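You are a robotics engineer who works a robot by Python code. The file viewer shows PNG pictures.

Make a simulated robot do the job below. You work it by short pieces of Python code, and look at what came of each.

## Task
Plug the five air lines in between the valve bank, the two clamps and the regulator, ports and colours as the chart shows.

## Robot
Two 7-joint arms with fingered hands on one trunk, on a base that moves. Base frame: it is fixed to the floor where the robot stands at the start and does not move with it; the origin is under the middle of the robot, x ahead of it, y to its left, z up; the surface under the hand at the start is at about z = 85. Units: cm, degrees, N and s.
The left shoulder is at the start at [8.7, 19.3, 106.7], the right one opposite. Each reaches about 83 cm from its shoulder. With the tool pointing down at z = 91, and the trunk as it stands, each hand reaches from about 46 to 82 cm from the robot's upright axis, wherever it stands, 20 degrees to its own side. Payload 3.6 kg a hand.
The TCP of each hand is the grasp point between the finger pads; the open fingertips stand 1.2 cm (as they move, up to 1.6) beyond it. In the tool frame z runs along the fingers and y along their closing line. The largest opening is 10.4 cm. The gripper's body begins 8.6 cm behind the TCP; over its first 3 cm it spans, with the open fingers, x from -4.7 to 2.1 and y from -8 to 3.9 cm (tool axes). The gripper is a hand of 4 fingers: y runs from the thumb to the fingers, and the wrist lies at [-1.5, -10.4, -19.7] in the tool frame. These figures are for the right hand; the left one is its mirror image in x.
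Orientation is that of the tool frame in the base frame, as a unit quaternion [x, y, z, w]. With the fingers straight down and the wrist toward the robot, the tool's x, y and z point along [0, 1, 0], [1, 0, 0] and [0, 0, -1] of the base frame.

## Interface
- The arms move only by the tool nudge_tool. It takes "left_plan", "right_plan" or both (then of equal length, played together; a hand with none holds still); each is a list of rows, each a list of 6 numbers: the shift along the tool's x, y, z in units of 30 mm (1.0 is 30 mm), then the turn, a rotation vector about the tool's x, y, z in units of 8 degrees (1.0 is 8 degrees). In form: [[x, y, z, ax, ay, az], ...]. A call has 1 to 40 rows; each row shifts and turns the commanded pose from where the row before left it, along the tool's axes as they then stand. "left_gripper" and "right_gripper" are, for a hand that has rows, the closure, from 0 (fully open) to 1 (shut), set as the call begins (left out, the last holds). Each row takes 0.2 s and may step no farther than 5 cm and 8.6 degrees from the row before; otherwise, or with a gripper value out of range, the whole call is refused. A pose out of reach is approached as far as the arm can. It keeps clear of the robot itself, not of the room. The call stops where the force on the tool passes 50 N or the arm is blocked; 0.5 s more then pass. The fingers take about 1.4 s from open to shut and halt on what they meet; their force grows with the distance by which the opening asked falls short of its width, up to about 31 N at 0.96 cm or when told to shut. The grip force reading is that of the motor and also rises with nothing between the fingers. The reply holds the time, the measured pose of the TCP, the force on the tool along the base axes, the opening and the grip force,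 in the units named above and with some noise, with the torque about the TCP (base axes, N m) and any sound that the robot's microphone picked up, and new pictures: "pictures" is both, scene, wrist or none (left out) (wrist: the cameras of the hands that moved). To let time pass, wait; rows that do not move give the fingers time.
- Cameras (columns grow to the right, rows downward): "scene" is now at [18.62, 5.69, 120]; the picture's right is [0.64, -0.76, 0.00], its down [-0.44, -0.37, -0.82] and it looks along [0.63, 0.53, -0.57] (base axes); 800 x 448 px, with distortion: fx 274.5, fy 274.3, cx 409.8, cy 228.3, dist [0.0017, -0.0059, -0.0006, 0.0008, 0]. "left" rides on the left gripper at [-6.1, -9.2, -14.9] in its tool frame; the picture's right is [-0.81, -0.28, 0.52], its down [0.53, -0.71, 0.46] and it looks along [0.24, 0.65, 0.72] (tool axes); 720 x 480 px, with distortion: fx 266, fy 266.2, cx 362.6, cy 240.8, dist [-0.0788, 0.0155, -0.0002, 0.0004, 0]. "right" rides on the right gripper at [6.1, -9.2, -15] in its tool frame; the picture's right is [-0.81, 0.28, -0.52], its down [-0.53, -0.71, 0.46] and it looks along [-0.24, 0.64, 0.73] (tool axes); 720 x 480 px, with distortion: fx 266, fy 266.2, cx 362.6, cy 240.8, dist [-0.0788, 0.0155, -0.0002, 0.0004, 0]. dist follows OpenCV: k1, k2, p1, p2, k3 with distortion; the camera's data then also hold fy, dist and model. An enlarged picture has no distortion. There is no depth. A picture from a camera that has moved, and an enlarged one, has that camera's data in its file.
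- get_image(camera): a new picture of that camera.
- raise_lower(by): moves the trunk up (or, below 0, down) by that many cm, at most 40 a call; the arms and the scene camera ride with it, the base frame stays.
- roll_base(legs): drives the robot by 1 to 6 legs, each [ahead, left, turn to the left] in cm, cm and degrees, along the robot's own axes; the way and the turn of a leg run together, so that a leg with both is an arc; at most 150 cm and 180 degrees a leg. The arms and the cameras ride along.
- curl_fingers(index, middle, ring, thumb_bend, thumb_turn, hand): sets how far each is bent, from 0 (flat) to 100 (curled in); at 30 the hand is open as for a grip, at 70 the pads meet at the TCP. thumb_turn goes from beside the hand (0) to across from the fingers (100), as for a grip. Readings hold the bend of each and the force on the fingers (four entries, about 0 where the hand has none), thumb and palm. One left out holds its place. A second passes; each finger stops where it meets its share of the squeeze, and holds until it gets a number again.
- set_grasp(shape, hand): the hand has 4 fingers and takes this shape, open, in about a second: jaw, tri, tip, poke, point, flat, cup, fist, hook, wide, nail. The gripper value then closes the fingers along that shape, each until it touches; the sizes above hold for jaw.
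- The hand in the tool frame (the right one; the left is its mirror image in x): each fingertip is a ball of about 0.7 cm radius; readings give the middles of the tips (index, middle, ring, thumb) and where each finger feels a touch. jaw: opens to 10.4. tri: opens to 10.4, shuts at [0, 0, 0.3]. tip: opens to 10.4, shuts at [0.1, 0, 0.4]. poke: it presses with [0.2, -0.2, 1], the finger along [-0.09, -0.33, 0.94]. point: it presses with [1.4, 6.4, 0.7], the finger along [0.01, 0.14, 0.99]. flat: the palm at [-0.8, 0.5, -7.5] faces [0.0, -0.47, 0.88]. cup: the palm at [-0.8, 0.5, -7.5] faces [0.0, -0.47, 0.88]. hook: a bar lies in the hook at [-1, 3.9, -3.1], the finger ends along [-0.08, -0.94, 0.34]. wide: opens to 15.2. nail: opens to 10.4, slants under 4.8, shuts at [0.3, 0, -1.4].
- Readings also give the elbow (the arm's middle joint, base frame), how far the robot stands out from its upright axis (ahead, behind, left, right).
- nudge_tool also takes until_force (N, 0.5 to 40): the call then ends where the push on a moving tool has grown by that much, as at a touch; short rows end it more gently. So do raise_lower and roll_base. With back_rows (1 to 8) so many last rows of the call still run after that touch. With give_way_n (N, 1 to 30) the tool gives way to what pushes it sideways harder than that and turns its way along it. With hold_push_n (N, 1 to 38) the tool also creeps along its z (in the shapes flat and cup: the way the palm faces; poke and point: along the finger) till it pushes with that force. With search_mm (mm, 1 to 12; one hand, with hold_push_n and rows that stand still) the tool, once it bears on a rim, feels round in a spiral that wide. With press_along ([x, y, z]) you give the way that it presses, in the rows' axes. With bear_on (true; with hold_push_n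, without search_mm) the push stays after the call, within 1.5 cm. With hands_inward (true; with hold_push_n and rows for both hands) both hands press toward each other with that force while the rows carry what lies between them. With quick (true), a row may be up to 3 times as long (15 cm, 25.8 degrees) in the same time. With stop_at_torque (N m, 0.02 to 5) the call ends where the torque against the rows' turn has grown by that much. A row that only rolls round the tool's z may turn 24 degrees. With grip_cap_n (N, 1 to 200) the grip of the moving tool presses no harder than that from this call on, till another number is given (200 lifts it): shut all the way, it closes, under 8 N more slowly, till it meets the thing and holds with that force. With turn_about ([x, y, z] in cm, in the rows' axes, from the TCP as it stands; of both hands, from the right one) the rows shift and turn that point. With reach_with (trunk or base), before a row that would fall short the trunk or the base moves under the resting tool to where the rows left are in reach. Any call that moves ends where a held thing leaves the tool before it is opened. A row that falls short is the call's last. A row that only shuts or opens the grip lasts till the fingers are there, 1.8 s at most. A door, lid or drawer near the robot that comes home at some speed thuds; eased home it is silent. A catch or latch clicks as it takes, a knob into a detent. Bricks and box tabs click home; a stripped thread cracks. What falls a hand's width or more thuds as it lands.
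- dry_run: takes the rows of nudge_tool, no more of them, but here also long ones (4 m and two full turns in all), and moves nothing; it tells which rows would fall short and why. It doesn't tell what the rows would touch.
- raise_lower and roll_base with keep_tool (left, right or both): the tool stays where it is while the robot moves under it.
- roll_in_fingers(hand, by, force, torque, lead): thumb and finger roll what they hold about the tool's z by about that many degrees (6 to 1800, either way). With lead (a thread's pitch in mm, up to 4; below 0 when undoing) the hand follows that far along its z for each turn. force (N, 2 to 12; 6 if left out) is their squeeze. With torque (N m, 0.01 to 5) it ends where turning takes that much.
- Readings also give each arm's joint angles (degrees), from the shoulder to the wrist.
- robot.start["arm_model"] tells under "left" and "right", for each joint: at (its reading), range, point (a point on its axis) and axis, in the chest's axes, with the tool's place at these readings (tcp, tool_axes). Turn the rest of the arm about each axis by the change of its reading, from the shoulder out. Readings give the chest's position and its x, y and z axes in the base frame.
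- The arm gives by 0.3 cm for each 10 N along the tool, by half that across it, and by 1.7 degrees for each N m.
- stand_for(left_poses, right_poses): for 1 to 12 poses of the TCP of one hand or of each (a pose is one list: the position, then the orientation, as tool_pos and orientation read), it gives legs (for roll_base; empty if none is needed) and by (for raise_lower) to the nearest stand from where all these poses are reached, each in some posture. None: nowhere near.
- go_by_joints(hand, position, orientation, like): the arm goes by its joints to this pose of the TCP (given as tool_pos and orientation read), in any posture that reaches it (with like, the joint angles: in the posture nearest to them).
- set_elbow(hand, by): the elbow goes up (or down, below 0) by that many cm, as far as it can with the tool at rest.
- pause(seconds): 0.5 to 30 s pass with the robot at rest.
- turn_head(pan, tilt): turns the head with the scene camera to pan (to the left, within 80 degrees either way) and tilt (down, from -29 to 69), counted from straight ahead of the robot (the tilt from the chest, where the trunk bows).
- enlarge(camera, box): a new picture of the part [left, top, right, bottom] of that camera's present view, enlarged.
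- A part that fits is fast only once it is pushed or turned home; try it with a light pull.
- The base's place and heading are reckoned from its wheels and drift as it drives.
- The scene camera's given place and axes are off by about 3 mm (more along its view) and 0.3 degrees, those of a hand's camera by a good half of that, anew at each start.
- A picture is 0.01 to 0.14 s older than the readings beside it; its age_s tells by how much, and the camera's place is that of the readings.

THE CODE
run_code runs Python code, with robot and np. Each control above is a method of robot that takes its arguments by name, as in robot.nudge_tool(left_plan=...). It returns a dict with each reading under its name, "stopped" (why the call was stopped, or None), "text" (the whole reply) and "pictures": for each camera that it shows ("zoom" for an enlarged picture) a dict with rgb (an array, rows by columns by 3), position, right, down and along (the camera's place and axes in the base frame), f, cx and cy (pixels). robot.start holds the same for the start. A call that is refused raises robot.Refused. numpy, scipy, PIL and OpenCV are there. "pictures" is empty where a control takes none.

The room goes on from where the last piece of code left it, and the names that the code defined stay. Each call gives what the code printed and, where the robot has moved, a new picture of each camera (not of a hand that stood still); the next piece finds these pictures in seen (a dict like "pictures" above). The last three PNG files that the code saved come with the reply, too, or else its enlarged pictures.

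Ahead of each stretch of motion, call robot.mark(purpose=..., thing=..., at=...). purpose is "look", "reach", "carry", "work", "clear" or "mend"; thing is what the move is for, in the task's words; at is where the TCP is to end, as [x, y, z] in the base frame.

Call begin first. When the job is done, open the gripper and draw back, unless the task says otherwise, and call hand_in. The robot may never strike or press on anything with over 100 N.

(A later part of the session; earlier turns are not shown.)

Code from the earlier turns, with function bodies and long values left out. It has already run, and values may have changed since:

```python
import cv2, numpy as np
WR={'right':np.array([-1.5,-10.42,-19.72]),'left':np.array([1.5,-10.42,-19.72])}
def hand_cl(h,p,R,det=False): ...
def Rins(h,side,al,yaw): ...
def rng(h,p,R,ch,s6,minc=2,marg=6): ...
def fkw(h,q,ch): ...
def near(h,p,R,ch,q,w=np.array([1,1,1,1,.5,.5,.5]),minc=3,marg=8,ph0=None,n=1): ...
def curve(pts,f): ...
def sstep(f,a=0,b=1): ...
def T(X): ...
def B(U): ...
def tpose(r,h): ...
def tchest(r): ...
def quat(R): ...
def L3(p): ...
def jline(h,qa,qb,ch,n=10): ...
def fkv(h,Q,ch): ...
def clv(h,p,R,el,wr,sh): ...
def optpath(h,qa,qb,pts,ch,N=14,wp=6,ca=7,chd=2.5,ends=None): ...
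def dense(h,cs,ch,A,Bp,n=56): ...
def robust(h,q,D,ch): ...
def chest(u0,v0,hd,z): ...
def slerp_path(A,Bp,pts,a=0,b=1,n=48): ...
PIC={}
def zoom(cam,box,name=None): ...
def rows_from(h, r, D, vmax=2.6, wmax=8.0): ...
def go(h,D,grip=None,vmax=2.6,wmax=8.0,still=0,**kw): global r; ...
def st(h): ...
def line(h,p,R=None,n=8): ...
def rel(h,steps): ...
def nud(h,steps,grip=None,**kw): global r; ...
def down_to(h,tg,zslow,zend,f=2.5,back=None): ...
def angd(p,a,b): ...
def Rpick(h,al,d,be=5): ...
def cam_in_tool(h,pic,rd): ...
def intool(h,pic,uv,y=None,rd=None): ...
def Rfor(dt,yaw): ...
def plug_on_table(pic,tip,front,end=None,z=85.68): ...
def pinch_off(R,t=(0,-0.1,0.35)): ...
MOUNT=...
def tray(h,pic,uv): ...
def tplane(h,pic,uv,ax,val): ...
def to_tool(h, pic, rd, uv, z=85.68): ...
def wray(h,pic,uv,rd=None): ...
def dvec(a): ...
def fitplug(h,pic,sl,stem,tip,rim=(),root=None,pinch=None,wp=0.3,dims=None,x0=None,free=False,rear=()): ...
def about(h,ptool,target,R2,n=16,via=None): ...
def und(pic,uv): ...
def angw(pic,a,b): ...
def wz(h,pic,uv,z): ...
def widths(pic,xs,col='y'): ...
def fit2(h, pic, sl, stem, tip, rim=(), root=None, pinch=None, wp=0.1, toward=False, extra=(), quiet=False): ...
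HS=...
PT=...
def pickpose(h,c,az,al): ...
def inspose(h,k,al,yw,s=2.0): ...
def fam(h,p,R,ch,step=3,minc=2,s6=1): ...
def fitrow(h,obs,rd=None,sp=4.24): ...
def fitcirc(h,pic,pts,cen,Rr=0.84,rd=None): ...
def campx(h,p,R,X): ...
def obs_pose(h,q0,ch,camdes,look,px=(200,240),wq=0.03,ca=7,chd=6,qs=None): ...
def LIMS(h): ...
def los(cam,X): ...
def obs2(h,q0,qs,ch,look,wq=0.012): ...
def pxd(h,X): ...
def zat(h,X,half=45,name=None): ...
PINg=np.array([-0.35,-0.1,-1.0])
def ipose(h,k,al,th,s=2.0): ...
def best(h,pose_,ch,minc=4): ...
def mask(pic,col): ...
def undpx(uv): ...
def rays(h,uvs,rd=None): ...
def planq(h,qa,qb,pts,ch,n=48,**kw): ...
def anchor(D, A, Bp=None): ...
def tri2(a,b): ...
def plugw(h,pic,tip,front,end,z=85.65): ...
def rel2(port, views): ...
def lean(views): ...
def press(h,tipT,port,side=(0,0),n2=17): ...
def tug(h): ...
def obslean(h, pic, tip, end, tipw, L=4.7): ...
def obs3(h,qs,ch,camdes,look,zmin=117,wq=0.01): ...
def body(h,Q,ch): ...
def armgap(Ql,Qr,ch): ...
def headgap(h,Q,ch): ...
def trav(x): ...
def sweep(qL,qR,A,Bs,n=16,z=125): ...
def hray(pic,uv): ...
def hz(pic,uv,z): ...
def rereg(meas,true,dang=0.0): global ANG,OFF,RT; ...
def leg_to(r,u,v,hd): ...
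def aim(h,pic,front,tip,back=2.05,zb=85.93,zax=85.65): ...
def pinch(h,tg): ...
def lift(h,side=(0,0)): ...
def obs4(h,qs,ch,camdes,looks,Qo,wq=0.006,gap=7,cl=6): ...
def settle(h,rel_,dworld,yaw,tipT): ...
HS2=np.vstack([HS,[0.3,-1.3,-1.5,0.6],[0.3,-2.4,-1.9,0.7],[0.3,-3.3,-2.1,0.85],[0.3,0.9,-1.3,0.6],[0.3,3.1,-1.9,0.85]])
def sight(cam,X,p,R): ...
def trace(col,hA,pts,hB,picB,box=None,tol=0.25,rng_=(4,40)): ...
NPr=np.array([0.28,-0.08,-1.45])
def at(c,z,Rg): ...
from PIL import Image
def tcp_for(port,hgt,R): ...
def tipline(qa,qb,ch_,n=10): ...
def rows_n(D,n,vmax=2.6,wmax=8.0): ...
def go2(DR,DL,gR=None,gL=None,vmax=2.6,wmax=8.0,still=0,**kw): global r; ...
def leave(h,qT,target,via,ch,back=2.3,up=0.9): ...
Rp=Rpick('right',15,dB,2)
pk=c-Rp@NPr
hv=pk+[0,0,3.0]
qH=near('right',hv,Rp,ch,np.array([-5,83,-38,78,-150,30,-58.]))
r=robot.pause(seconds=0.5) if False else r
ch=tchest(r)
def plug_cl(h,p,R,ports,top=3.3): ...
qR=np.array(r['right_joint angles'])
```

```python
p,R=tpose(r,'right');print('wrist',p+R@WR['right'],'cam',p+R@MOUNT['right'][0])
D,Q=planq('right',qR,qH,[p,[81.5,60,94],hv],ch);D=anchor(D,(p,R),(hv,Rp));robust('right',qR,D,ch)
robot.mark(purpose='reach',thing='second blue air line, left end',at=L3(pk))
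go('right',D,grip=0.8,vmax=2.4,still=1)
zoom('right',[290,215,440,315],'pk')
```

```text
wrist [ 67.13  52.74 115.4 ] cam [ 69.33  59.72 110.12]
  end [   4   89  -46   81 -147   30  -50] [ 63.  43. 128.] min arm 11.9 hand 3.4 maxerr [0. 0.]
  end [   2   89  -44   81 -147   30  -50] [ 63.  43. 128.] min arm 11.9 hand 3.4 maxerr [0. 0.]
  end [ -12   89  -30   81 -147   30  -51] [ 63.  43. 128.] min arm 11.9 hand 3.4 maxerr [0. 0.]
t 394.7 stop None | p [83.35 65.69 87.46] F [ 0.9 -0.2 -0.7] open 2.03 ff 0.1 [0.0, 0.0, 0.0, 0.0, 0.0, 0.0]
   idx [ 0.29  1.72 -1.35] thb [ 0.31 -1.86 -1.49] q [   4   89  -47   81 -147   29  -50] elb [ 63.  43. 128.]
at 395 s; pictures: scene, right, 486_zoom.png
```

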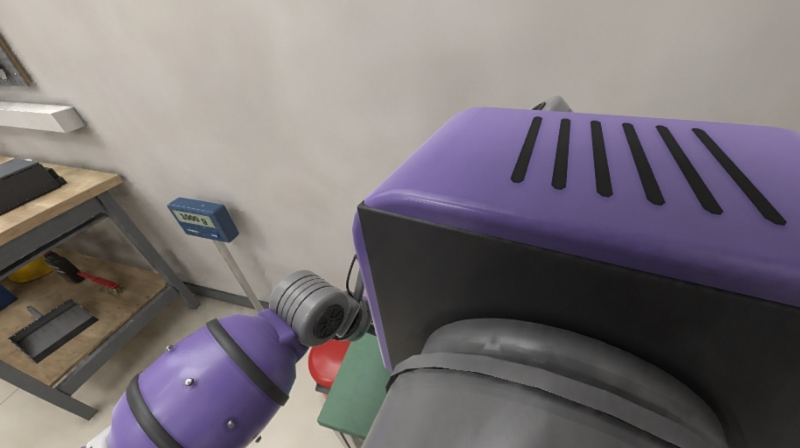

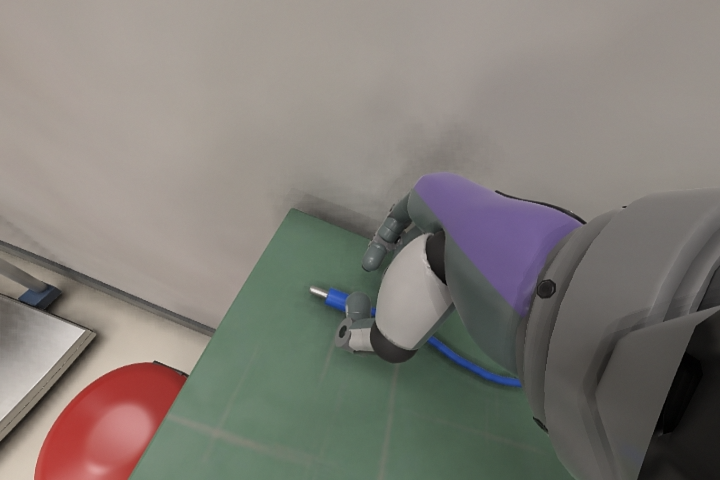

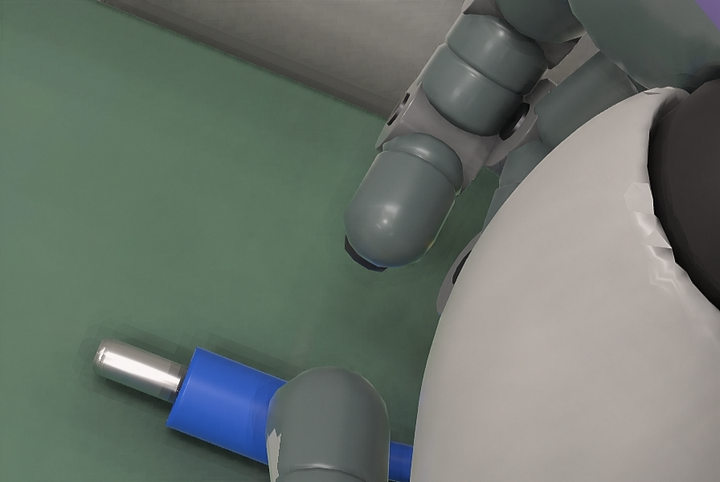

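```python
tg=aim('right',PIC['pk'],(182,388),(99,356),zb=85.95)
```

```text
front [82.91 67.47 85.65] az 90.3 len 1.36 TCP [82.95 65.52 84.48] shift [-0.41 -0.17 -2.98]
at 395 s; pictures: none, as the robot has not moved
```

```python
robot.mark(purpose='reach',thing='second blue air line, left end',at=L3(tg))
pinch('right',tg);zoom('right',[290,230,410,330],'hold')
```

```text
t 395.7 stop None | p [82.85 65.56 84.6 ] F [ 0.1 -0.3 -0.5] open 2.0 ff 0.0 [0.0, 0.0, 0.1, 0.0, 0.0, 0.0]
   idx [ 0.33  1.75 -1.27] thb [ 0.31 -1.86 -1.49] q [   5   84  -47   77 -151   30  -50] elb [ 63.  43. 126.]
t 397.8 stop None | p [82.85 65.55 84.64] F [0.  0.  0.5] open 0.69 ff 8.0 [7.0, 0.0, 0.0, 0.1, 7.2, 0.0]
   idx [ 0.44  0.85 -1.31] thb [ 0.27 -1.34 -1.49] q [   5   84  -47   77 -151   30  -50] elb [ 63.  43. 126.]
[[0.22, 0.43, -1.01], None, None, [0.17, -0.81, -1.07]]
at 398 s; pictures: scene, right, 490_zoom.png
```

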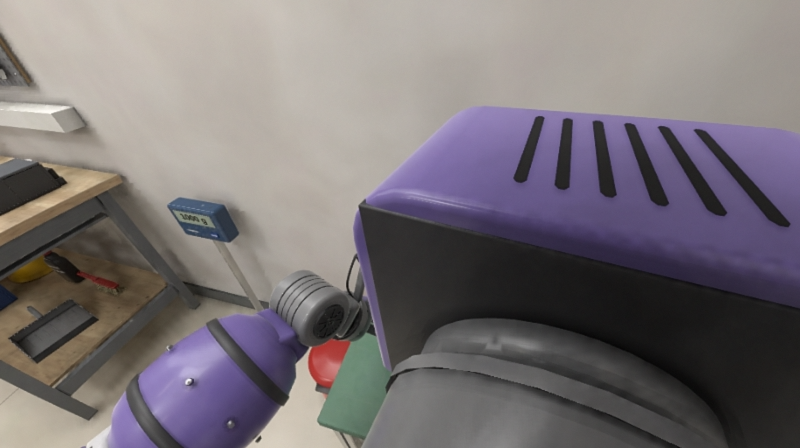

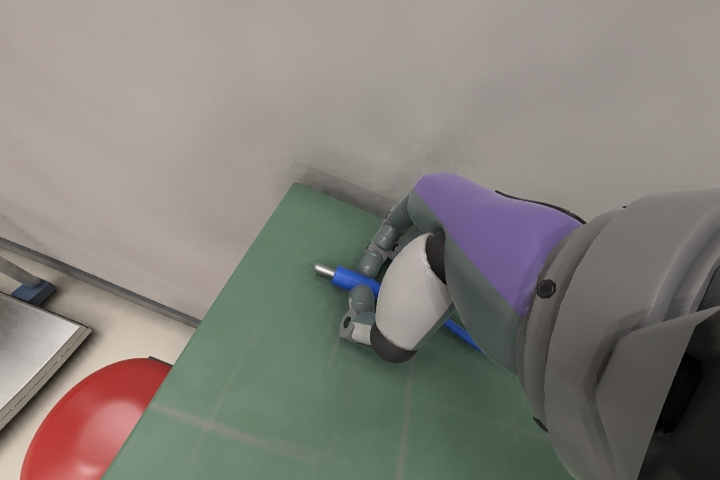

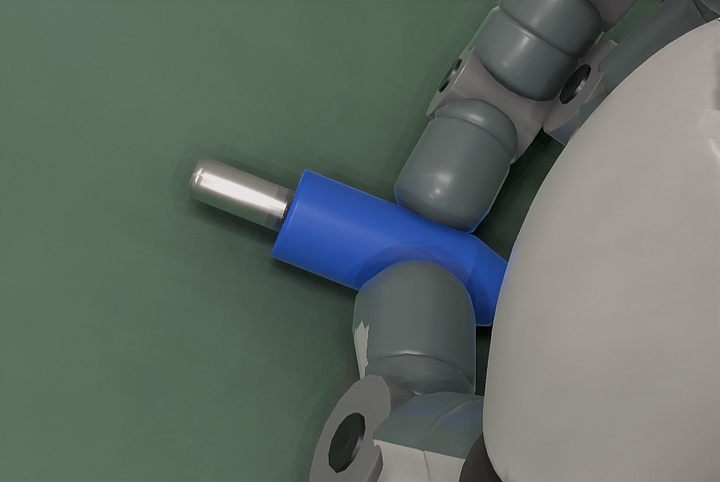

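```python
robot.mark(purpose='carry',thing='second blue air line, left end to bank port 2',at=L3(PT['2']+[-1,0,5]))
lift('right',(-0.5,-1.5));zoom('right',[290,230,410,330],'hold')
```

```text
t 399.5 stop None | p [82.42 63.77 88.02] F [ 0.1 -0.2 -0.1] open 0.5 ff 11.8 [9.8, 0.1, 0.0, 0.0, 9.4, 0.0]
   idx [ 0.62  0.92 -1.34] thb [ 0.27 -1.34 -1.49] q [   1   94  -50   86 -154   28  -39] elb [ 63.  43. 130.]
[[0.48, 0.44, -0.89], None, None, [0.55, -0.79, -1.06]]
at 399 s; pictures: scene, right, 493_zoom.png
```

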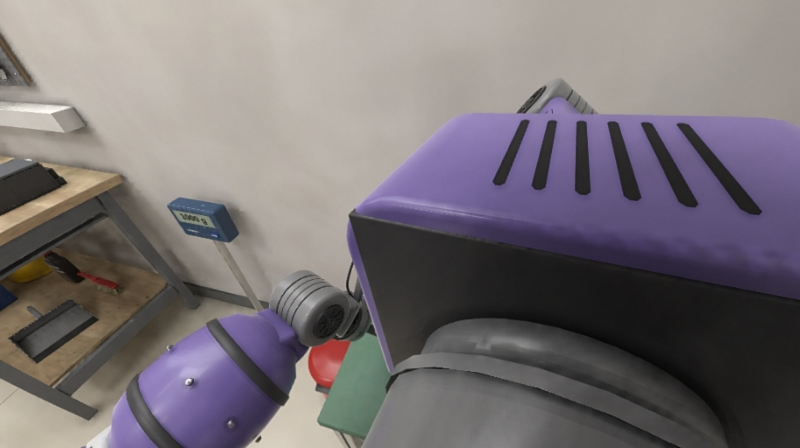

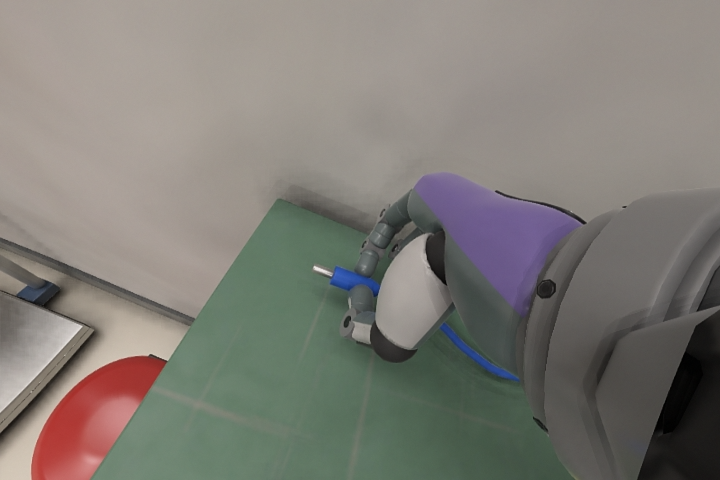

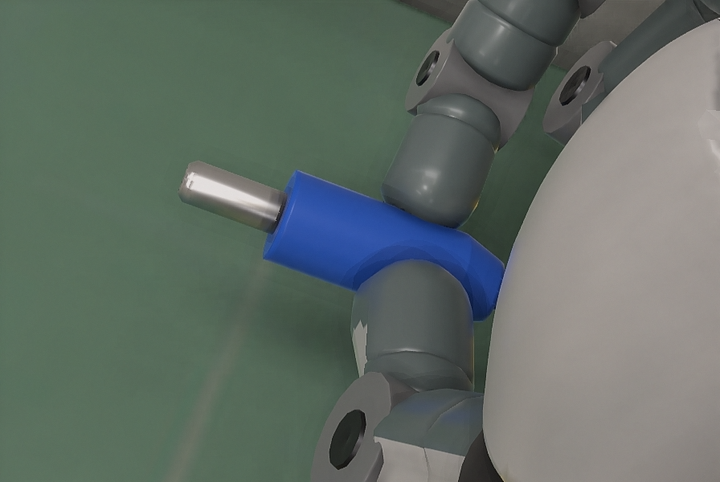

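```python
args=('right',PIC['hold'],[(302,172),(345,188),(385,203),(268,260),(310,275),(350,290)],[(205,162),(245,177),(283,191),(190,204),(230,218),(268,231)],(186,180))
C1,d1=fit2(*args,rim=[(294,173),(281,208),(264,254)],pinch=(0.45,0,-0.9),toward=True)
C2,d2=fit2(*args,rim=[(294,173),(281,208),(264,254)],pinch=(0.45,0,-0.9),toward=False)
pl=robot.get_image(camera='left')['pictures']['left'];Image.fromarray(pl['rgb']).save('/tmp/left.png')
```

```text
front [ 2.31 -0.17 -0.42] d [ 0.97 -0.08  0.21] alpha 12.2 yaw -4.7 rms 0.014 | world dir [-0.06  1.    0.05] tip [82.26 67.33 89.11]
front [ 2.28 -0.09 -0.3 ] d [ 0.94 -0.01  0.33] alpha 19.1 yaw -0.6 rms 0.014 | world dir [ 0.01  1.   -0.07] tip [82.42 67.34 88.8 ]
at 399 s; pictures: left.png
```

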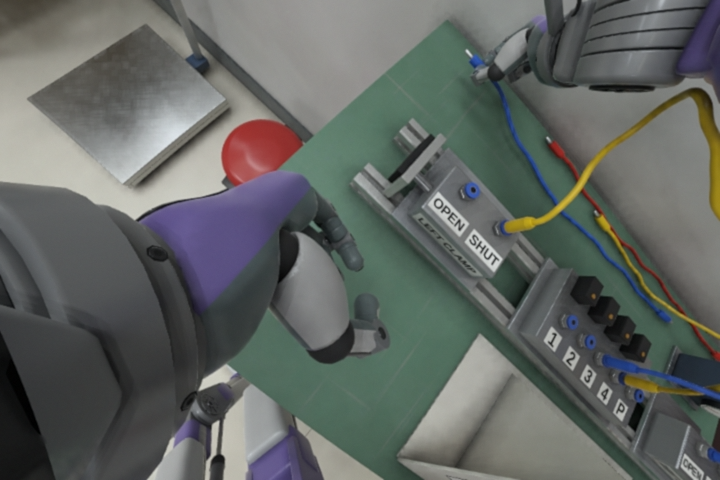

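```python
d=(d1+d2)/2;d/=np.linalg.norm(d);C=(C1+C2)/2;tipT=C+1.44*d;print(d,tipT)
P2=PT['2']+[-0.1,-0.15,0];R2=Rfor(d,25-90);pI=tcp_for(P2,1.5,R2)
qR=np.array(r['right_joint angles']);p,R=tpose(r,'right');ch=tchest(r)
qI=near('right',pI,R2,ch,np.array([-10,95,-60,80,-73,93,-91.]));print(np.round(qI))
D,Q=planq('right',qR,qI,[p,[80.5,53,96],[74,40,100.5],[65,32,100.5],pI],ch);D=anchor(D,(p,R),(pI,R2));robust('right',qR,D,ch)
for i in range(0,49,4): print(np.round(Q[i]),'tip',np.round(D[i][0]+D[i][1]@tipT,1),'cam',np.round(D[i][0]+D[i][1]@HS[0,:3]),'wr',np.round(D[i][0]+D[i][1]@HS[3,:3]))
print(np.round(hand_cl('right',pI-[0,0,2.95],R2,True),1))
```

```text
[ 0.96 -0.05  0.27] [ 3.68 -0.2   0.03]
[-10.  95. -60.  83. -72.  94. -87.]
  end [-17  96 -55  83 -71  93 -87] [ 63.  43. 131.] min arm 11.6 hand 3.5 maxerr [0. 0.]
  end [ -4  95 -66  83 -73  95 -86] [ 63.  43. 131.] min arm 11.6 hand 3.5 maxerr [0. 0.]
  end [-51 102 -30  83 -62  86 -90] [ 64.  47. 131.] min arm 11.6 hand 3.5 maxerr [0. 0.]
[   1.   94.  -50.   86. -154.   28.  -39.] tip [82.3 67.3 89. ] cam [ 73.  66. 105.] wr [ 73.  57. 107.]
[   1.  100.  -50.   92. -144.   36.  -43.] tip [82.6 64.5 91.1] cam [ 73.  66. 107.] wr [ 72.  58. 110.]
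[   0.  105.  -51.   97. -135.   44.  -48.] tip [82.4 61.4 93. ] cam [ 73.  66. 109.] wr [ 71.  58. 112.]
[   0.  109.  -51.  100. -127.   51.  -53.] tip [81.9 58.2 94.6] cam [ 73.  65. 110.] wr [ 70.  58. 114.]
[   0.  111.  -51.  102. -119.   58.  -57.] tip [81.2 54.7 95.9] cam [ 73.  64. 110.] wr [ 70.  58. 116.]
[  -0.  113.  -51.  102. -112.   65.  -61.] tip [80.1 51.  97. ] cam [ 74.  63. 110.] wr [ 70.  58. 116.]
[  -1.  113.  -52.  101. -105.   71.  -65.] tip [78.6 47.2 97.7] cam [ 74.  62. 109.] wr [ 71.  58. 116.]
[ -2. 113. -52. 100. -99.  76. -69.] tip [76.7 43.6 98.1] cam [ 75.  60. 108.] wr [ 71.  57. 116.]
[ -4. 111. -54.  97. -93.  81. -73.] tip [74.3 40.2 97.9] cam [ 75.  57. 106.] wr [ 72.  56. 114.]
[ -5. 109. -55.  95. -87.  86. -76.] tip [71.3 37.  97.5] cam [ 75.  55. 104.] wr [ 73.  54. 113.]
[ -7. 105. -57.  91. -81.  90. -80.] tip [68.  34.1 97.2] cam [ 74.  52. 102.] wr [ 73.  52. 110.]
[ -9. 101. -59.  88. -76.  93. -83.] tip [64.8 31.7 96.3] cam [73. 49. 99.] wr [ 73.  50. 107.]
[-10.  95. -60.  83. -72.  94. -87.] tip [61.5 29.9 94.1] cam [72. 46. 96.] wr [ 73.  47. 104.]
[3.1 5.  6.2 7.  4.9 2.4 1.6 1.8 0.6 1.1 1.3 1.  1.  3.9 4.  2.1 2.3]
at 399 s; pictures: none, as the robot has not moved
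```

```python
robot.mark(purpose='carry',thing='second blue air line, left end to bank port 2',at=L3(pI))
go('right',D,vmax=2.3,wmax=7,still=1);print(r['right_touch'])
zat('left',PT['2']+[0,0,2.5],45,'o3');zoom('right',[255,215,390,305],'p3')
```

```text
t 404.6 stop None | p [60.79 29.61 97.73] F [ 0.   0.1 -0.2] open 0.47 ff 19.8 [17.9, 0.0, 0.0, 0.0, 19.2, 0.0]
   idx [ 0.51  0.73 -1.26] thb [ 0.27 -1.34 -1.49] q [-16  96 -54  82 -72  94 -87] elb [ 64.  43. 131.]
[[0.22, 0.46, -0.91], None, None, [0.32, -0.83, -1.11]]
at 405 s; pictures: scene, right, 497_zoom.png, 498_zoom.png
```

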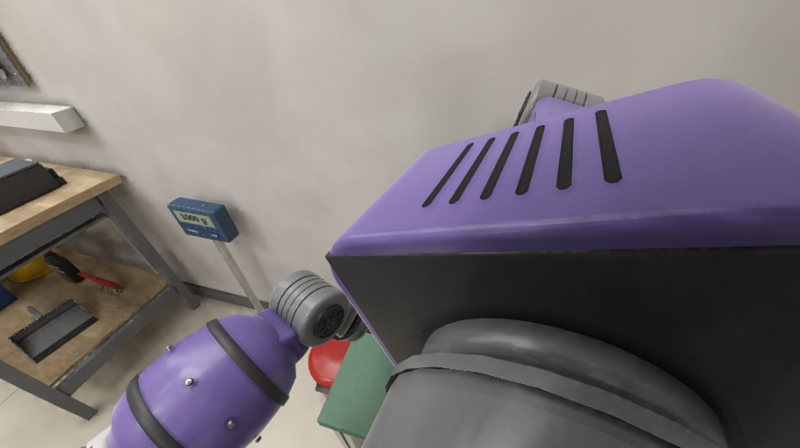

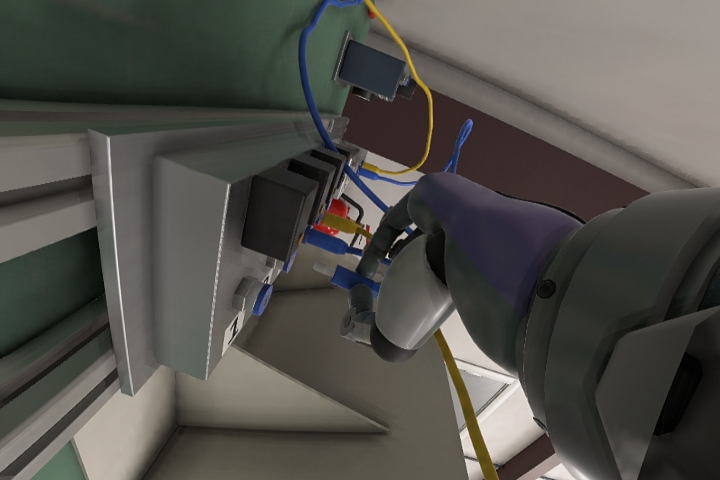

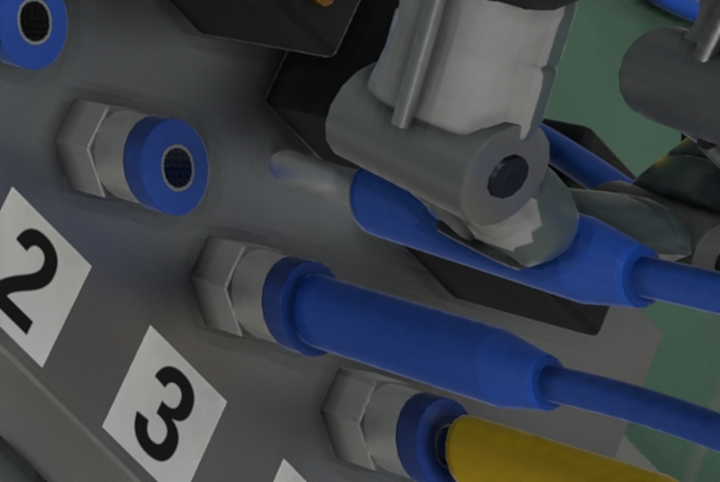

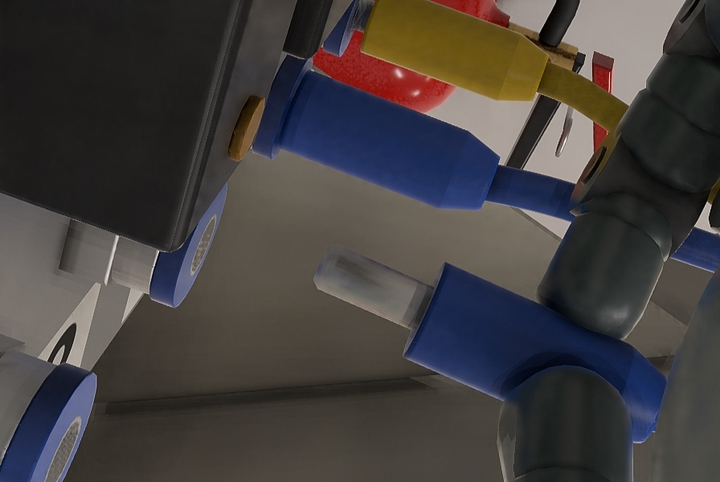

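```python
rl=rel2(PT['2'],[('right',PIC['p3'],(204,245),[(323,268),(426,313)]),('left',PIC['o3'],(177,167),[(278,165),(372,196)])])
dw=lean([('right',PIC['p3'],(323,268),(660,408)),('left',PIC['o3'],(278,165),(642,277))])
obslean('left',PIC['o3'],(278,165),(642,277),PT['2']+rl[0])
p,R=tpose(r,'right');print('model',p+R@tipT-PT['2'],R@d)
```

```text
rel [0.41 0.18 1.49] miss 0.00
  rel [0.27 0.14 2.83] miss 0.04
  planes meet at 59 deg; side leans [np.float64(-2.4), np.float64(-4.9)] [[-0.83  0.56 -0.04]
 [-0.9  -0.42 -0.09]]
  dir [ 0.08  0.04 -1.  ]
obs dir [ 0.1  -0.02 -0.99]
model [ 0.04 -0.04  1.54] [ 0. -0. -1.]
at 405 s; pictures: none, as the robot has not moved
```

```python
port,d=settle('right',rl[0],[0.085,0.025,-1],25-90,tipT)
zat('left',PT['2']+[0,0,2],36,'o3');zoom('right',[255,215,390,305],'p3')
```

```text
t 405.9 stop None | p [60.66 29.54 96.66] F [-0.4  1.6  0. ] open 0.47 ff 20.5 [17.8, 0.0, 0.0, 0.1, 19.3, 0.0]
   idx [ 0.51  0.73 -1.26] thb [ 0.27 -1.34 -1.49] q [-15  90 -52  77 -76 100 -90] elb [ 63.  42. 128.]
port [61.26 29.85 92.69] tip [-0.04  0.04  0.35]
at 406 s; pictures: scene, right, 501_zoom.png, 502_zoom.png
```

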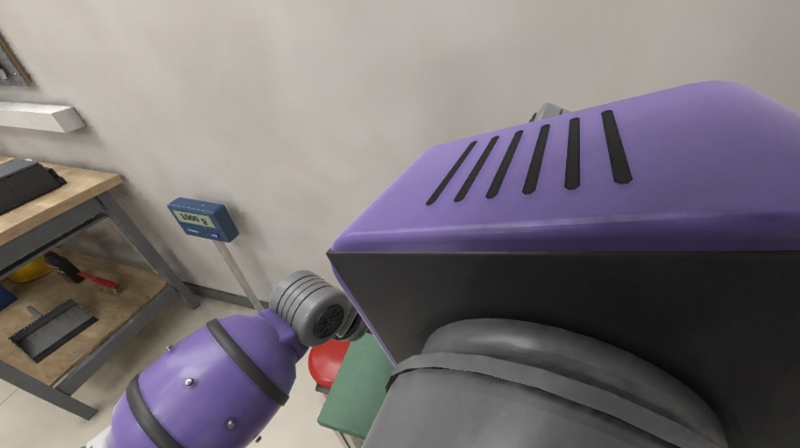

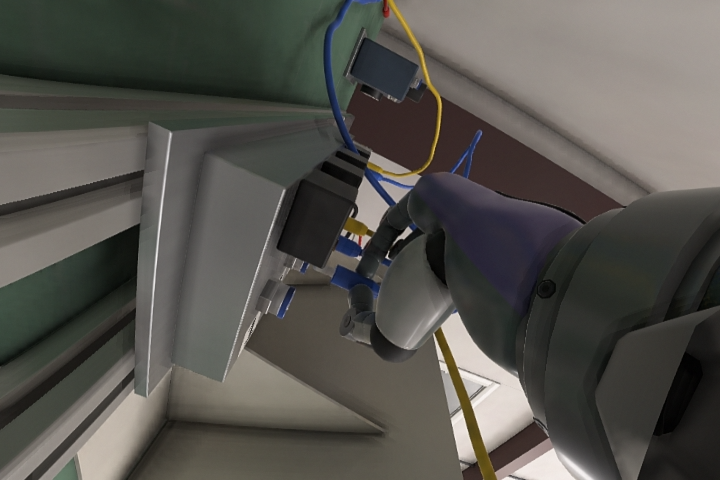

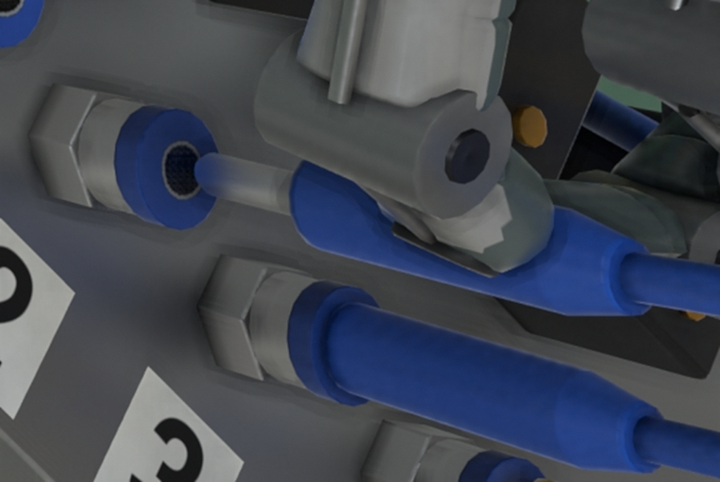

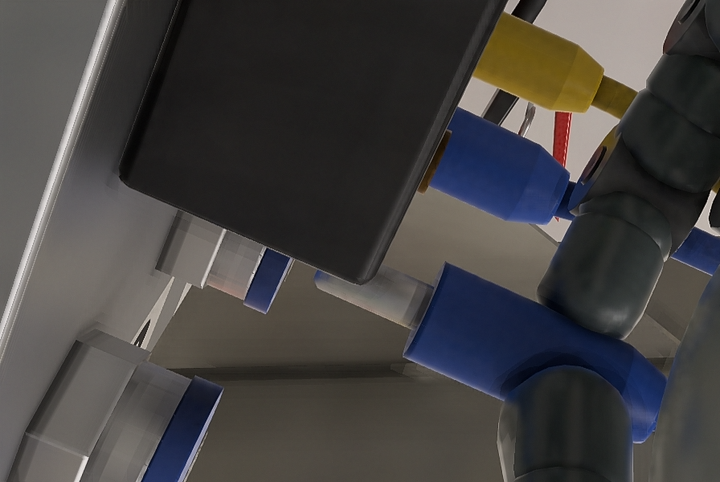

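```python
robot.mark(purpose='work',thing='second blue air line into bank port 2',at=L3(tpose(r,'right')[0]-[0,0,1.8]))
hd_=press('right',tipT,port,side=(0.02,-0.07))
zat('left',PT['2']+[0,0,2],36,'o3')
```

```text
t 407.5 stop None | p [60.66 29.49 95.84] F [-0.7  1.   3.5] open 0.46 ff 19.7 [18.1, 0.0, 0.0, 0.0, 19.1, 0.0]
   idx [ 0.51  0.73 -1.26] thb [ 0.27 -1.34 -1.49] q [-14  88 -52  75 -77 101 -90] elb [ 63.  42. 127.]
depth 0.47 [-0.03 -0.01]
t 411.1 stop None | p [60.74 29.44 94.27] F [-1.7  0.4 17.4] open 0.46 ff 19.8 [19.6, 0.0, 0.1, 0.0, 22.7, 0.0]
   idx [ 0.42  0.81 -1.31] thb [ 0.12 -1.34 -1.49] q [-13  84 -51  71 -80 103 -91] elb [ 62.  41. 125.]
heard snap [[-0.04, 0.35, -0.88], None, None, [0.0, -0.76, -1.07]]
depth 2.04 [ 0.06 -0.08]
at 411 s; pictures: scene, right, 506_zoom.png
```

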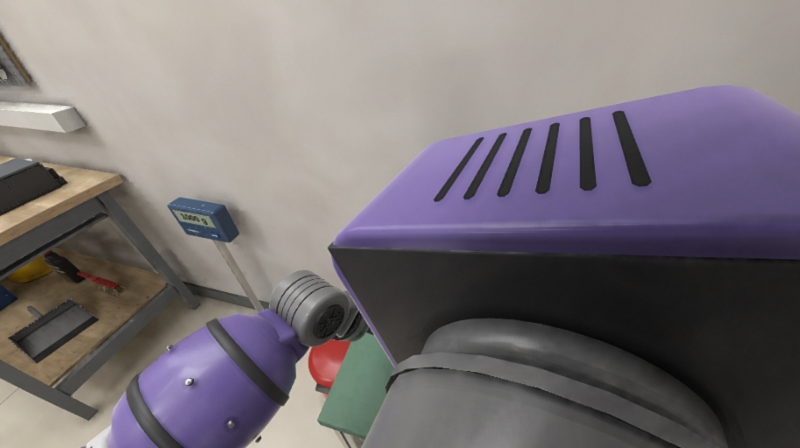

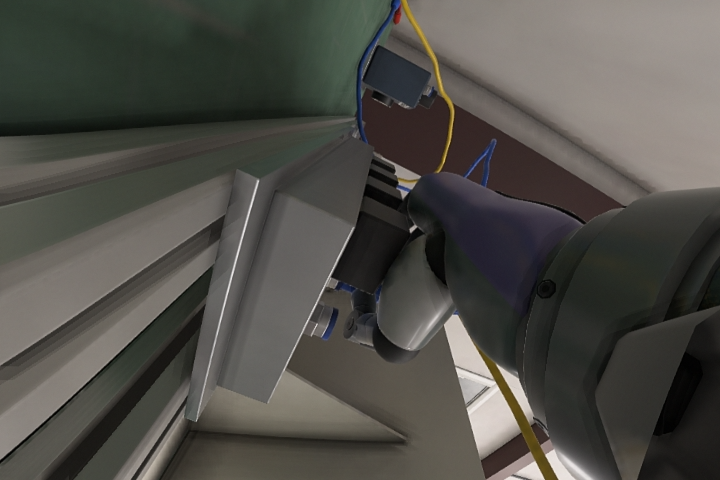

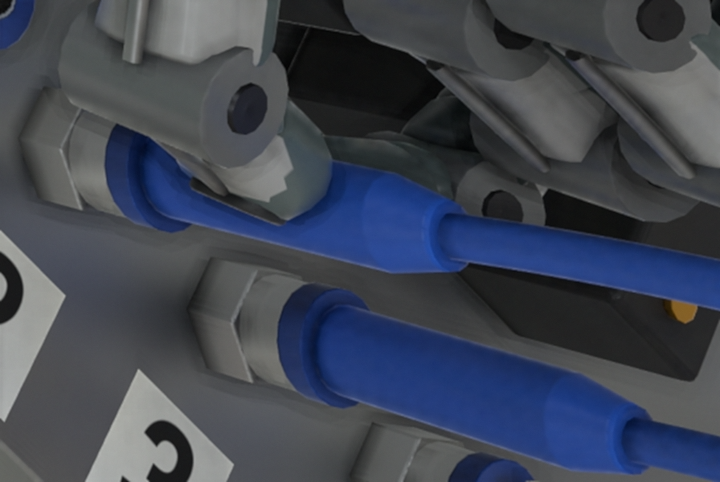

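```python
print(tug('right'));zat('left',PT['2']+[0,0,2],36,'o3')
pl=robot.get_image(camera='left')['pictures']['left'];Image.fromarray(pl['rgb']).save('/tmp/left.png')
```

```text
t 412.2 stop None | p [60.75 29.52 94.36] F [-1.2  0.6 -2. ] open 0.41 ff 20.0 [19.6, 0.0, 0.0, 0.0, 22.1, 0.0]
   idx [ 0.42  0.81 -1.31] thb [ 0.25 -1.29 -1.5 ] q [-13  84 -51  72 -80 102 -91] elb [ 63.  41. 126.]
t 414.1 stop stopped in row 7 (right hand): the force on the tool changed by as much as was asked; the commanded pose now lies on the row's line, as far along as the tool got | p [60.75 29.42 94.89] F [-0.3  0.4  0.3] open 0.43 ff 20.1 [17.3, 0.1, 0.0, 0.1, 20.1, 0.0]
   idx [ 0.41  0.7  -1.29] thb [ 0.61 -1.45 -1.45] q [-14  86 -51  73 -79 102 -91] elb [ 63.  42. 126.]
heard None
stopped in row 7 (right hand): the force on the tool changed by as much as was asked; the commanded pose now lies on the row's line, as far along as the tool got
at 414 s; pictures: scene, right, left.png
```

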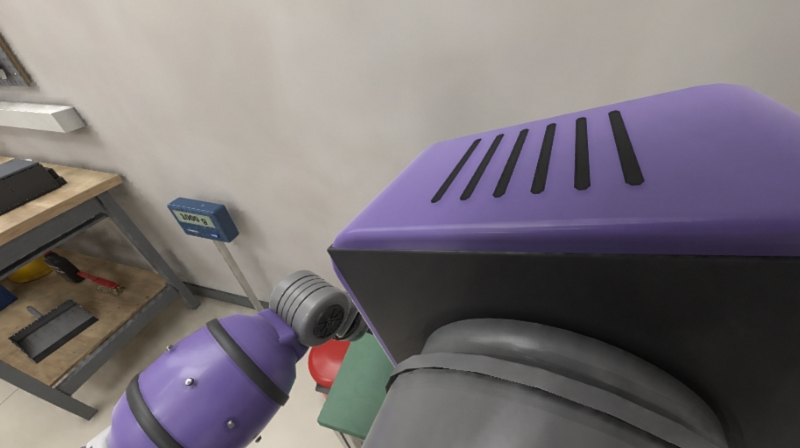

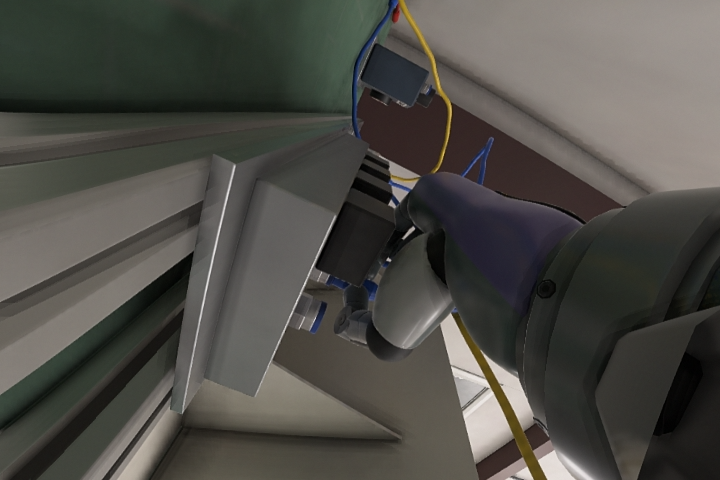

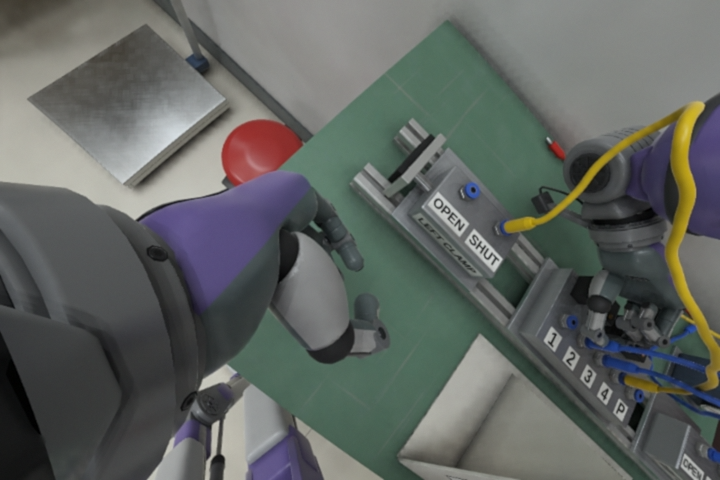

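```python
p,R=tpose(r,'right');p1=p-R[:,2]*2.4+[0,0,0.9];p2=p1+[5.0,-0.5,2.2]
robot.mark(purpose='clear',thing='second blue air line in bank port 2',at=L3(p2))
nud('right',[[0,0,0]]*2,grip=0.81)
print(hand_cl('right',p1,R),hand_cl('right',p2,R))
go('right',[(x,R) for x in curve([p,p1,p2],np.linspace(0,1,13))],vmax=2.0)
zoom('left',[540,290,720,430],'b')
```

```text
t 415.6 stop None | p [60.73 29.35 94.9 ] F [-0.4 -0.1 -1.1] open 2.06 ff 0.0 [0.0, 0.0, 0.1, 0.0, 0.0, 0.0]
   idx [ 0.29  1.82 -1.43] thb [ 0.23 -1.85 -1.5 ] q [-14  85 -51  73 -79 102 -91] elb [ 63.  41. 126.]
1.6214929656680843 3.940428049142861
t 417.4 stop None | p [67.89 29.98 98.3 ] F [-0.7  0.   0.8] open 2.06 ff 0.0 [0.1, 0.1, 0.1, 0.0, 0.0, 0.0]
   idx [ 0.29  1.82 -1.43] thb [ 0.23 -1.85 -1.5 ] q [  -8   83  -48   55  -88  111 -106] elb [ 63.  42. 125.]
at 417 s; pictures: scene, right, 515_zoom.png
```

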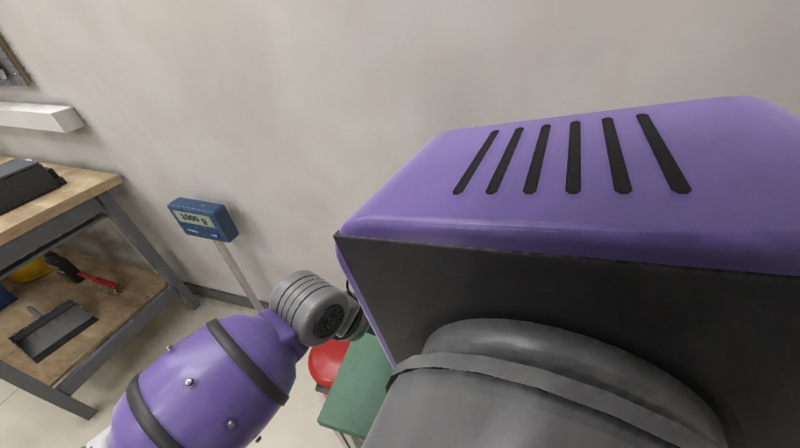

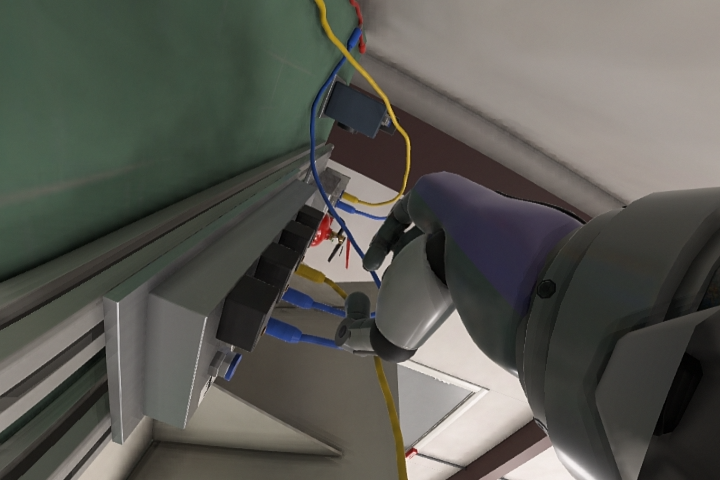

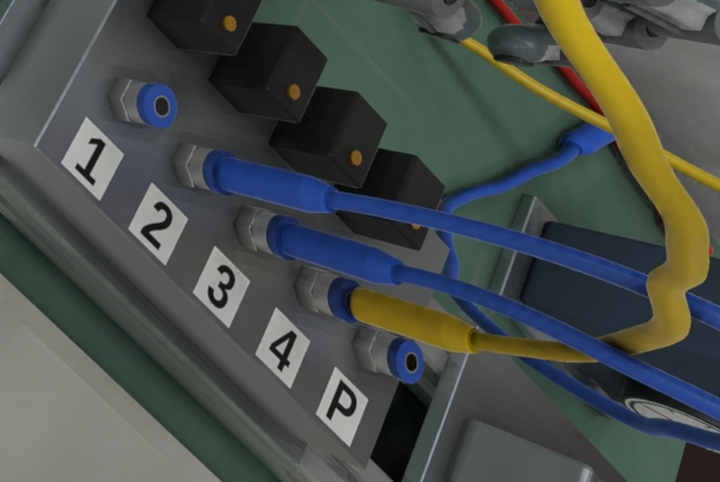

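```python
pl=robot.get_image(camera='left')['pictures']['left'];pr=robot.get_image(camera='right')['pictures']['right']
trace('b','right',[(378,285),(365,260),(350,237),(335,213),(320,185),(313,160),(314,130),(318,100),(335,72),(352,45)],'left',pl,box=(640,300,720,420),tol=0.3,rng_=(10,70))
print()
trace('y','right',[(345,296),(375,355),(390,400),(400,450),(403,475)],'left',pl,box=(560,80,720,420),tol=0.3,rng_=(8,70))
print()
trace('y','right',[(320,5),(330,35),(355,62),(385,100),(407,145),(405,190),(385,202)],'left',pl,box=(590,200,720,420),tol=0.3,rng_=(8,70))
Image.fromarray(pl['rgb']).save('/tmp/left.png')
zoom('right',[280,0,460,300],'a');Image.fromarray(PIC['a']['rgb']).save('/tmp/a.png')
```

```text
(378, 285) [array([67.5, 27.6, 99.8])]
(365, 260) [array([68. , 25.5, 98.4]), array([66. , 21.9, 99. ]), array([64.2, 18.6, 99.6])]
(350, 237) [array([68.3, 23.3, 96.5]), array([67. , 20.5, 96.8]), array([65.1, 16.5, 97.1]), array([64.1, 14.4, 97.3])]
(335, 213) [array([68.7, 20.7, 94.4]), array([68. , 18.8, 94.4]), array([66.5, 15.2, 94.3]), array([65.5, 12.5, 94.3])]
(320, 185) [array([69.3, 16.4, 91.6]), array([68.6, 14.3, 91.3]), array([67.9, 11.9, 91. ])]
(313, 160) [array([70.7, 13.3, 89.3]), array([69.7,  9.2, 88.6])]
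(314, 130) [array([73.2,  8.4, 87.2]), array([72.4,  3. , 86.1])]
(318, 100) [array([76.6,  4.4, 85.5])]
(335, 72) [array([80.9,  1.3, 85.6])]
(352, 45) [array([85.4, -1.2, 86. ])]

(345, 296) [array([70.6, 34.7, 96.7]), array([62. , 23.2, 98.8])]
(375, 355) [array([ 66.1,  33.1, 100.5]), array([ 61.6,  28.8, 102.5])]
(390, 400) [array([ 64.2,  34.3, 102.6]), array([ 61.5,  32.3, 104. ])]
(400, 450) [array([ 62.3,  36.1, 104.3])]
(403, 475) [array([ 62. ,  37.3, 104.5])]

(320, 5) [array([82.2, 26.7, 88.8]), array([83.5, 20.7, 86.9])]
(330, 35) [array([82. , 20.8, 88.4])]
(355, 62) [array([82.5,  7.9, 88.8]), array([ 85. , -13.9,  85.3])]
(385, 100) [array([79.7, 19.2, 94.3])]
(407, 145) [array([77.6, 28.2, 96.7])]
(405, 190) [array([75.4, 29.4, 97.7])]
(385, 202) [array([72.5, 23.2, 97.9])]
at 417 s; pictures: left.png, a.png
```

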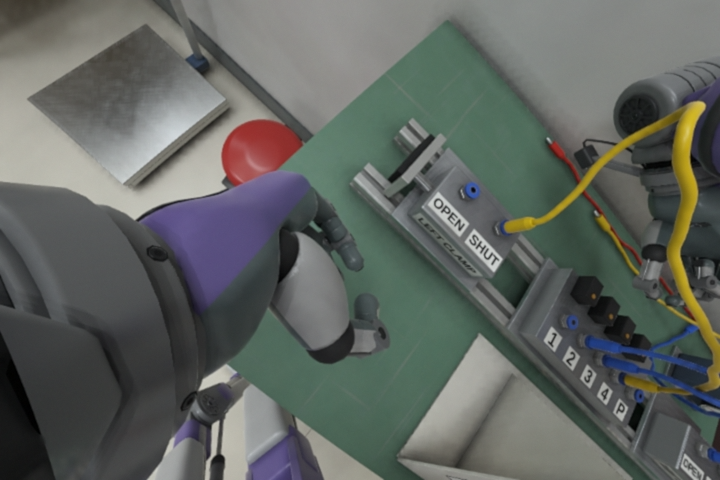

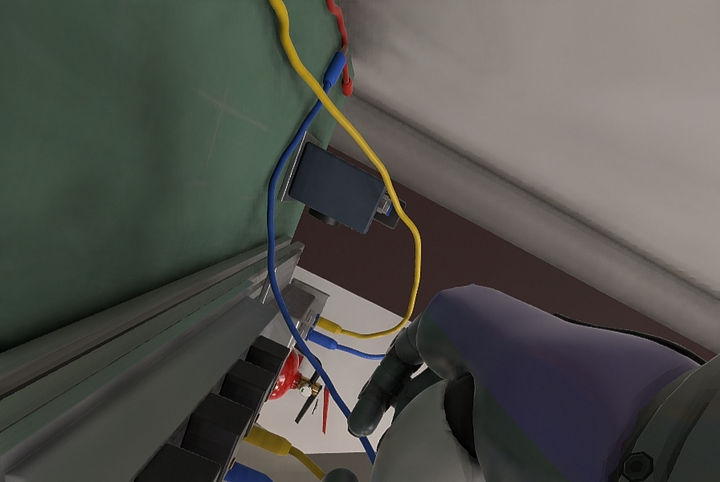

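```python
qR=np.array(r['right_joint angles']);p,R=tpose(r,'right')
P4=PT['4']+[-0.15,-0.15,0]
R4=Rins('right',1,28,-25-90);g4=P4+[0,0,0.28+2.05]-R4@np.array([0.3,-0.05,-1.15]);pre=g4-R4[:,2]*2.8
qP=near('right',pre,R4,ch,np.array([-25,78,-70,38,-20,99,-107.]));print(np.round(qP),pre,g4)
D,Q=planq('right',qR,qP,[p,[68,25.5,98.5],pre],ch,chd=2);D=anchor(D,(p,R),(pre,R4));robust('right',qR,D+[(g4,R4)],ch)
for i in range(0,49,8): print(np.round(Q[i]),np.round(D[i][0],1),'cam',np.round(D[i][0]+D[i][1]@HS[0,:3]),'wr',np.round(D[i][0]+D[i][1]@HS[3,:3]),'%.1f %.1f'%(hand_cl('right',*D[i]),plug_cl('right',*D[i],['2','3','4'])))
print(robot.dry_run(right_plan=rows_from('right',r,D))['text'][:300])
```

```text
Traceback (most recent call last):
  File "code275", line 5, in <module>
    qP=near('right',pre,R4,ch,np.array([-25,78,-70,38,-20,99,-107.]));print(np.round(qP),pre,g4)
                                                                            ~~~~~~~~^^^^
TypeError: loop of ufunc does not support argument 0 of type NoneType which has no callable rint method
at 417 s; pictures: none, as the robot has not moved
```

```python
for al,th in((28,-20),(32,-20),(32,-25),(36,-22),(36,-27),(40,-25)):
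    R4=Rins('right',1,al,th-90);g4=P4+[0,0,0.28+2.05]-R4@np.array([0.3,-0.05,-1.15]);pre=g4-R4[:,2]*2.8
    o=[near('right',x,R4,ch,np.array([-25,78,-70,38,-20,99,-107.]),marg=4) for x in(g4,pre)]
    print(al,th,'%.1f %.1f'%(plug_cl('right',g4,R4,['3']),hand_cl('right',g4,R4)),[None if x is None else np.round(x).astype(int).tolist() for x in o])
```

```text
28 -20 0.9 1.2 [[-29, 81, -74, 43, -21, 94, -108], [-28, 76, -72, 28, -24, 103, -112]]
32 -20 0.8 1.3 [[-31, 85, -75, 50, -17, 88, -106], [-31, 82, -75, 40, -17, 94, -109]]
32 -25 1.1 1.2 [[-32, 82, -75, 45, -13, 92, -106], [-33, 78, -74, 33, -15, 101, -109]]
36 -22 0.9 1.4 [[-32, 88, -76, 55, -12, 83, -104], [-34, 86, -76, 47, -11, 89, -107]]
36 -27 1.2 1.3 [[-34, 85, -76, 50, -8, 88, -104], [-36, 83, -76, 41, -8, 94, -107]]
40 -25 1.1 1.4 [[-34, 90, -78, 58, -7, 80, -103], [-35, 89, -80, 52, -5, 85, -106]]
at 417 s; pictures: none, as the robot has not moved
```

```python
R4=Rins('right',1,31,-20-90);g4=P4+[0,0,0.28+2.05]-R4@np.array([0.3,-0.05,-1.15]);pre=g4-R4[:,2]*2.8
qP=near('right',pre,R4,ch,np.array([-25,78,-70,38,-20,99,-107.]));print(np.round(qP),pre,g4)
D,Q=planq('right',qR,qP,[p,[67.5,25.5,98.5],pre],ch,chd=2);D=anchor(D,(p,R),(pre,R4));robust('right',qR,D+[(g4,R4)],ch)
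for i in range(0,49,8): print(np.round(Q[i]),np.round(D[i][0],1),'cam',np.round(D[i][0]+D[i][1]@HS[0,:3]),'wr',np.round(D[i][0]+D[i][1]@HS[3,:3]),'%.1f %.1f'%(hand_cl('right',*D[i]),plug_cl('right',*D[i],['2','3','4'])))
print(robot.dry_run(right_plan=rows_from('right',r,D))['text'][:300])
```

```text
[ -31.   81.  -74.   38.  -19.   96. -109.] [62.57 20.94 96.07] [60.31 21.76 94.62]
  end [ -42   84  -60   49  -21   90 -105] [ 62.  38. 126.] min arm 6.8 hand 1.3 maxerr [0. 0.]
  end [ -24   84  -83   49  -16   89 -107] [ 62.  39. 126.] min arm 6.8 hand 1.3 maxerr [0. 0.]
  end [ -63   86  -43   56  -19   86 -103] [ 62.  38. 127.] min arm 6.9 hand 2.5 maxerr [2.7 4.3]
[  -8.   83.  -48.   55.  -88.  111. -106.] [67.9 30.  98.3] cam [79. 46. 95.] wr [ 81.  48. 103.] 3.8 6.6
[ -12.   86.  -53.   52.  -77.  106. -106.] [67.9 27.9 98.5] cam [81. 43. 96.] wr [ 82.  44. 105.] 4.3 6.6
[ -16.   87.  -57.   48.  -66.  102. -107.] [67.7 26.1 98.6] cam [83. 39. 98.] wr [ 83.  40. 106.] 4.1 6.7
[ -20.   87.  -61.   44.  -55.   99. -107.] [67.2 24.5 98.4] cam [84. 36. 99.] wr [ 84.  37. 107.] 3.6 6.4
[ -24.   86.  -65.   41.  -43.   98. -108.] [66.1 23.1 97.9] cam [84. 32. 99.] wr [ 84.  33. 108.] 3.8 5.2
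[ -28.   84.  -69.   39.  -31.   97. -109.] [64.5 21.9 97.1] cam [83. 28. 99.] wr [ 83.  29. 108.] 3.4 3.4
[ -31.   81.  -74.   38.  -19.   96. -109.] [62.6 20.9 96.1] cam [82. 25. 99.] wr [ 81.  25. 107.] 2.5 1.7
every row is in reach
right fingertips at the last pose, as now bent (base frame): [[60.4, 30.2, 96.6], [63.0, 32.0, 99.3], [62.9, 32.3, 101.1], [61.1, 33.7, 96.6]]
at 417 s; pictures: scene
```

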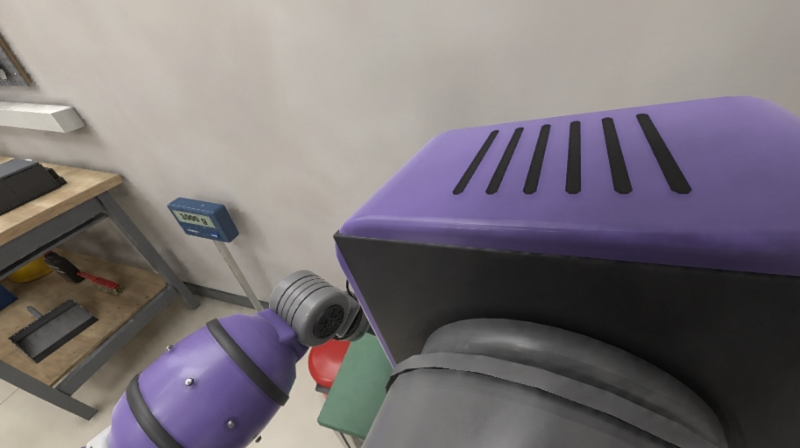

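```python
robot.mark(purpose='mend',thing='yellow air line, plug pulled partly out of bank port 4',at=L3(g4))
go('right',D,grip=0.78,vmax=2.0,still=1)
zat('left',PT['4']+[0.5,0,2.5],45,'o3');zoom('right',[280,215,430,345],'p3')
```

```text
t 419.6 stop None | p [62.54 21.08 96.13] F [-0.4 -0.2 -0.5] open 2.24 ff 0.0 [0.0, 0.0, 0.1, 0.0, 0.1, 0.0]
   idx [ 0.31  1.86 -1.39] thb [ 0.32 -1.91 -1.48] q [ -41   81  -60   39  -23   96 -108] elb [ 61.  37. 125.]
at 420 s; pictures: scene, right, 523_zoom.png, 524_zoom.png
```

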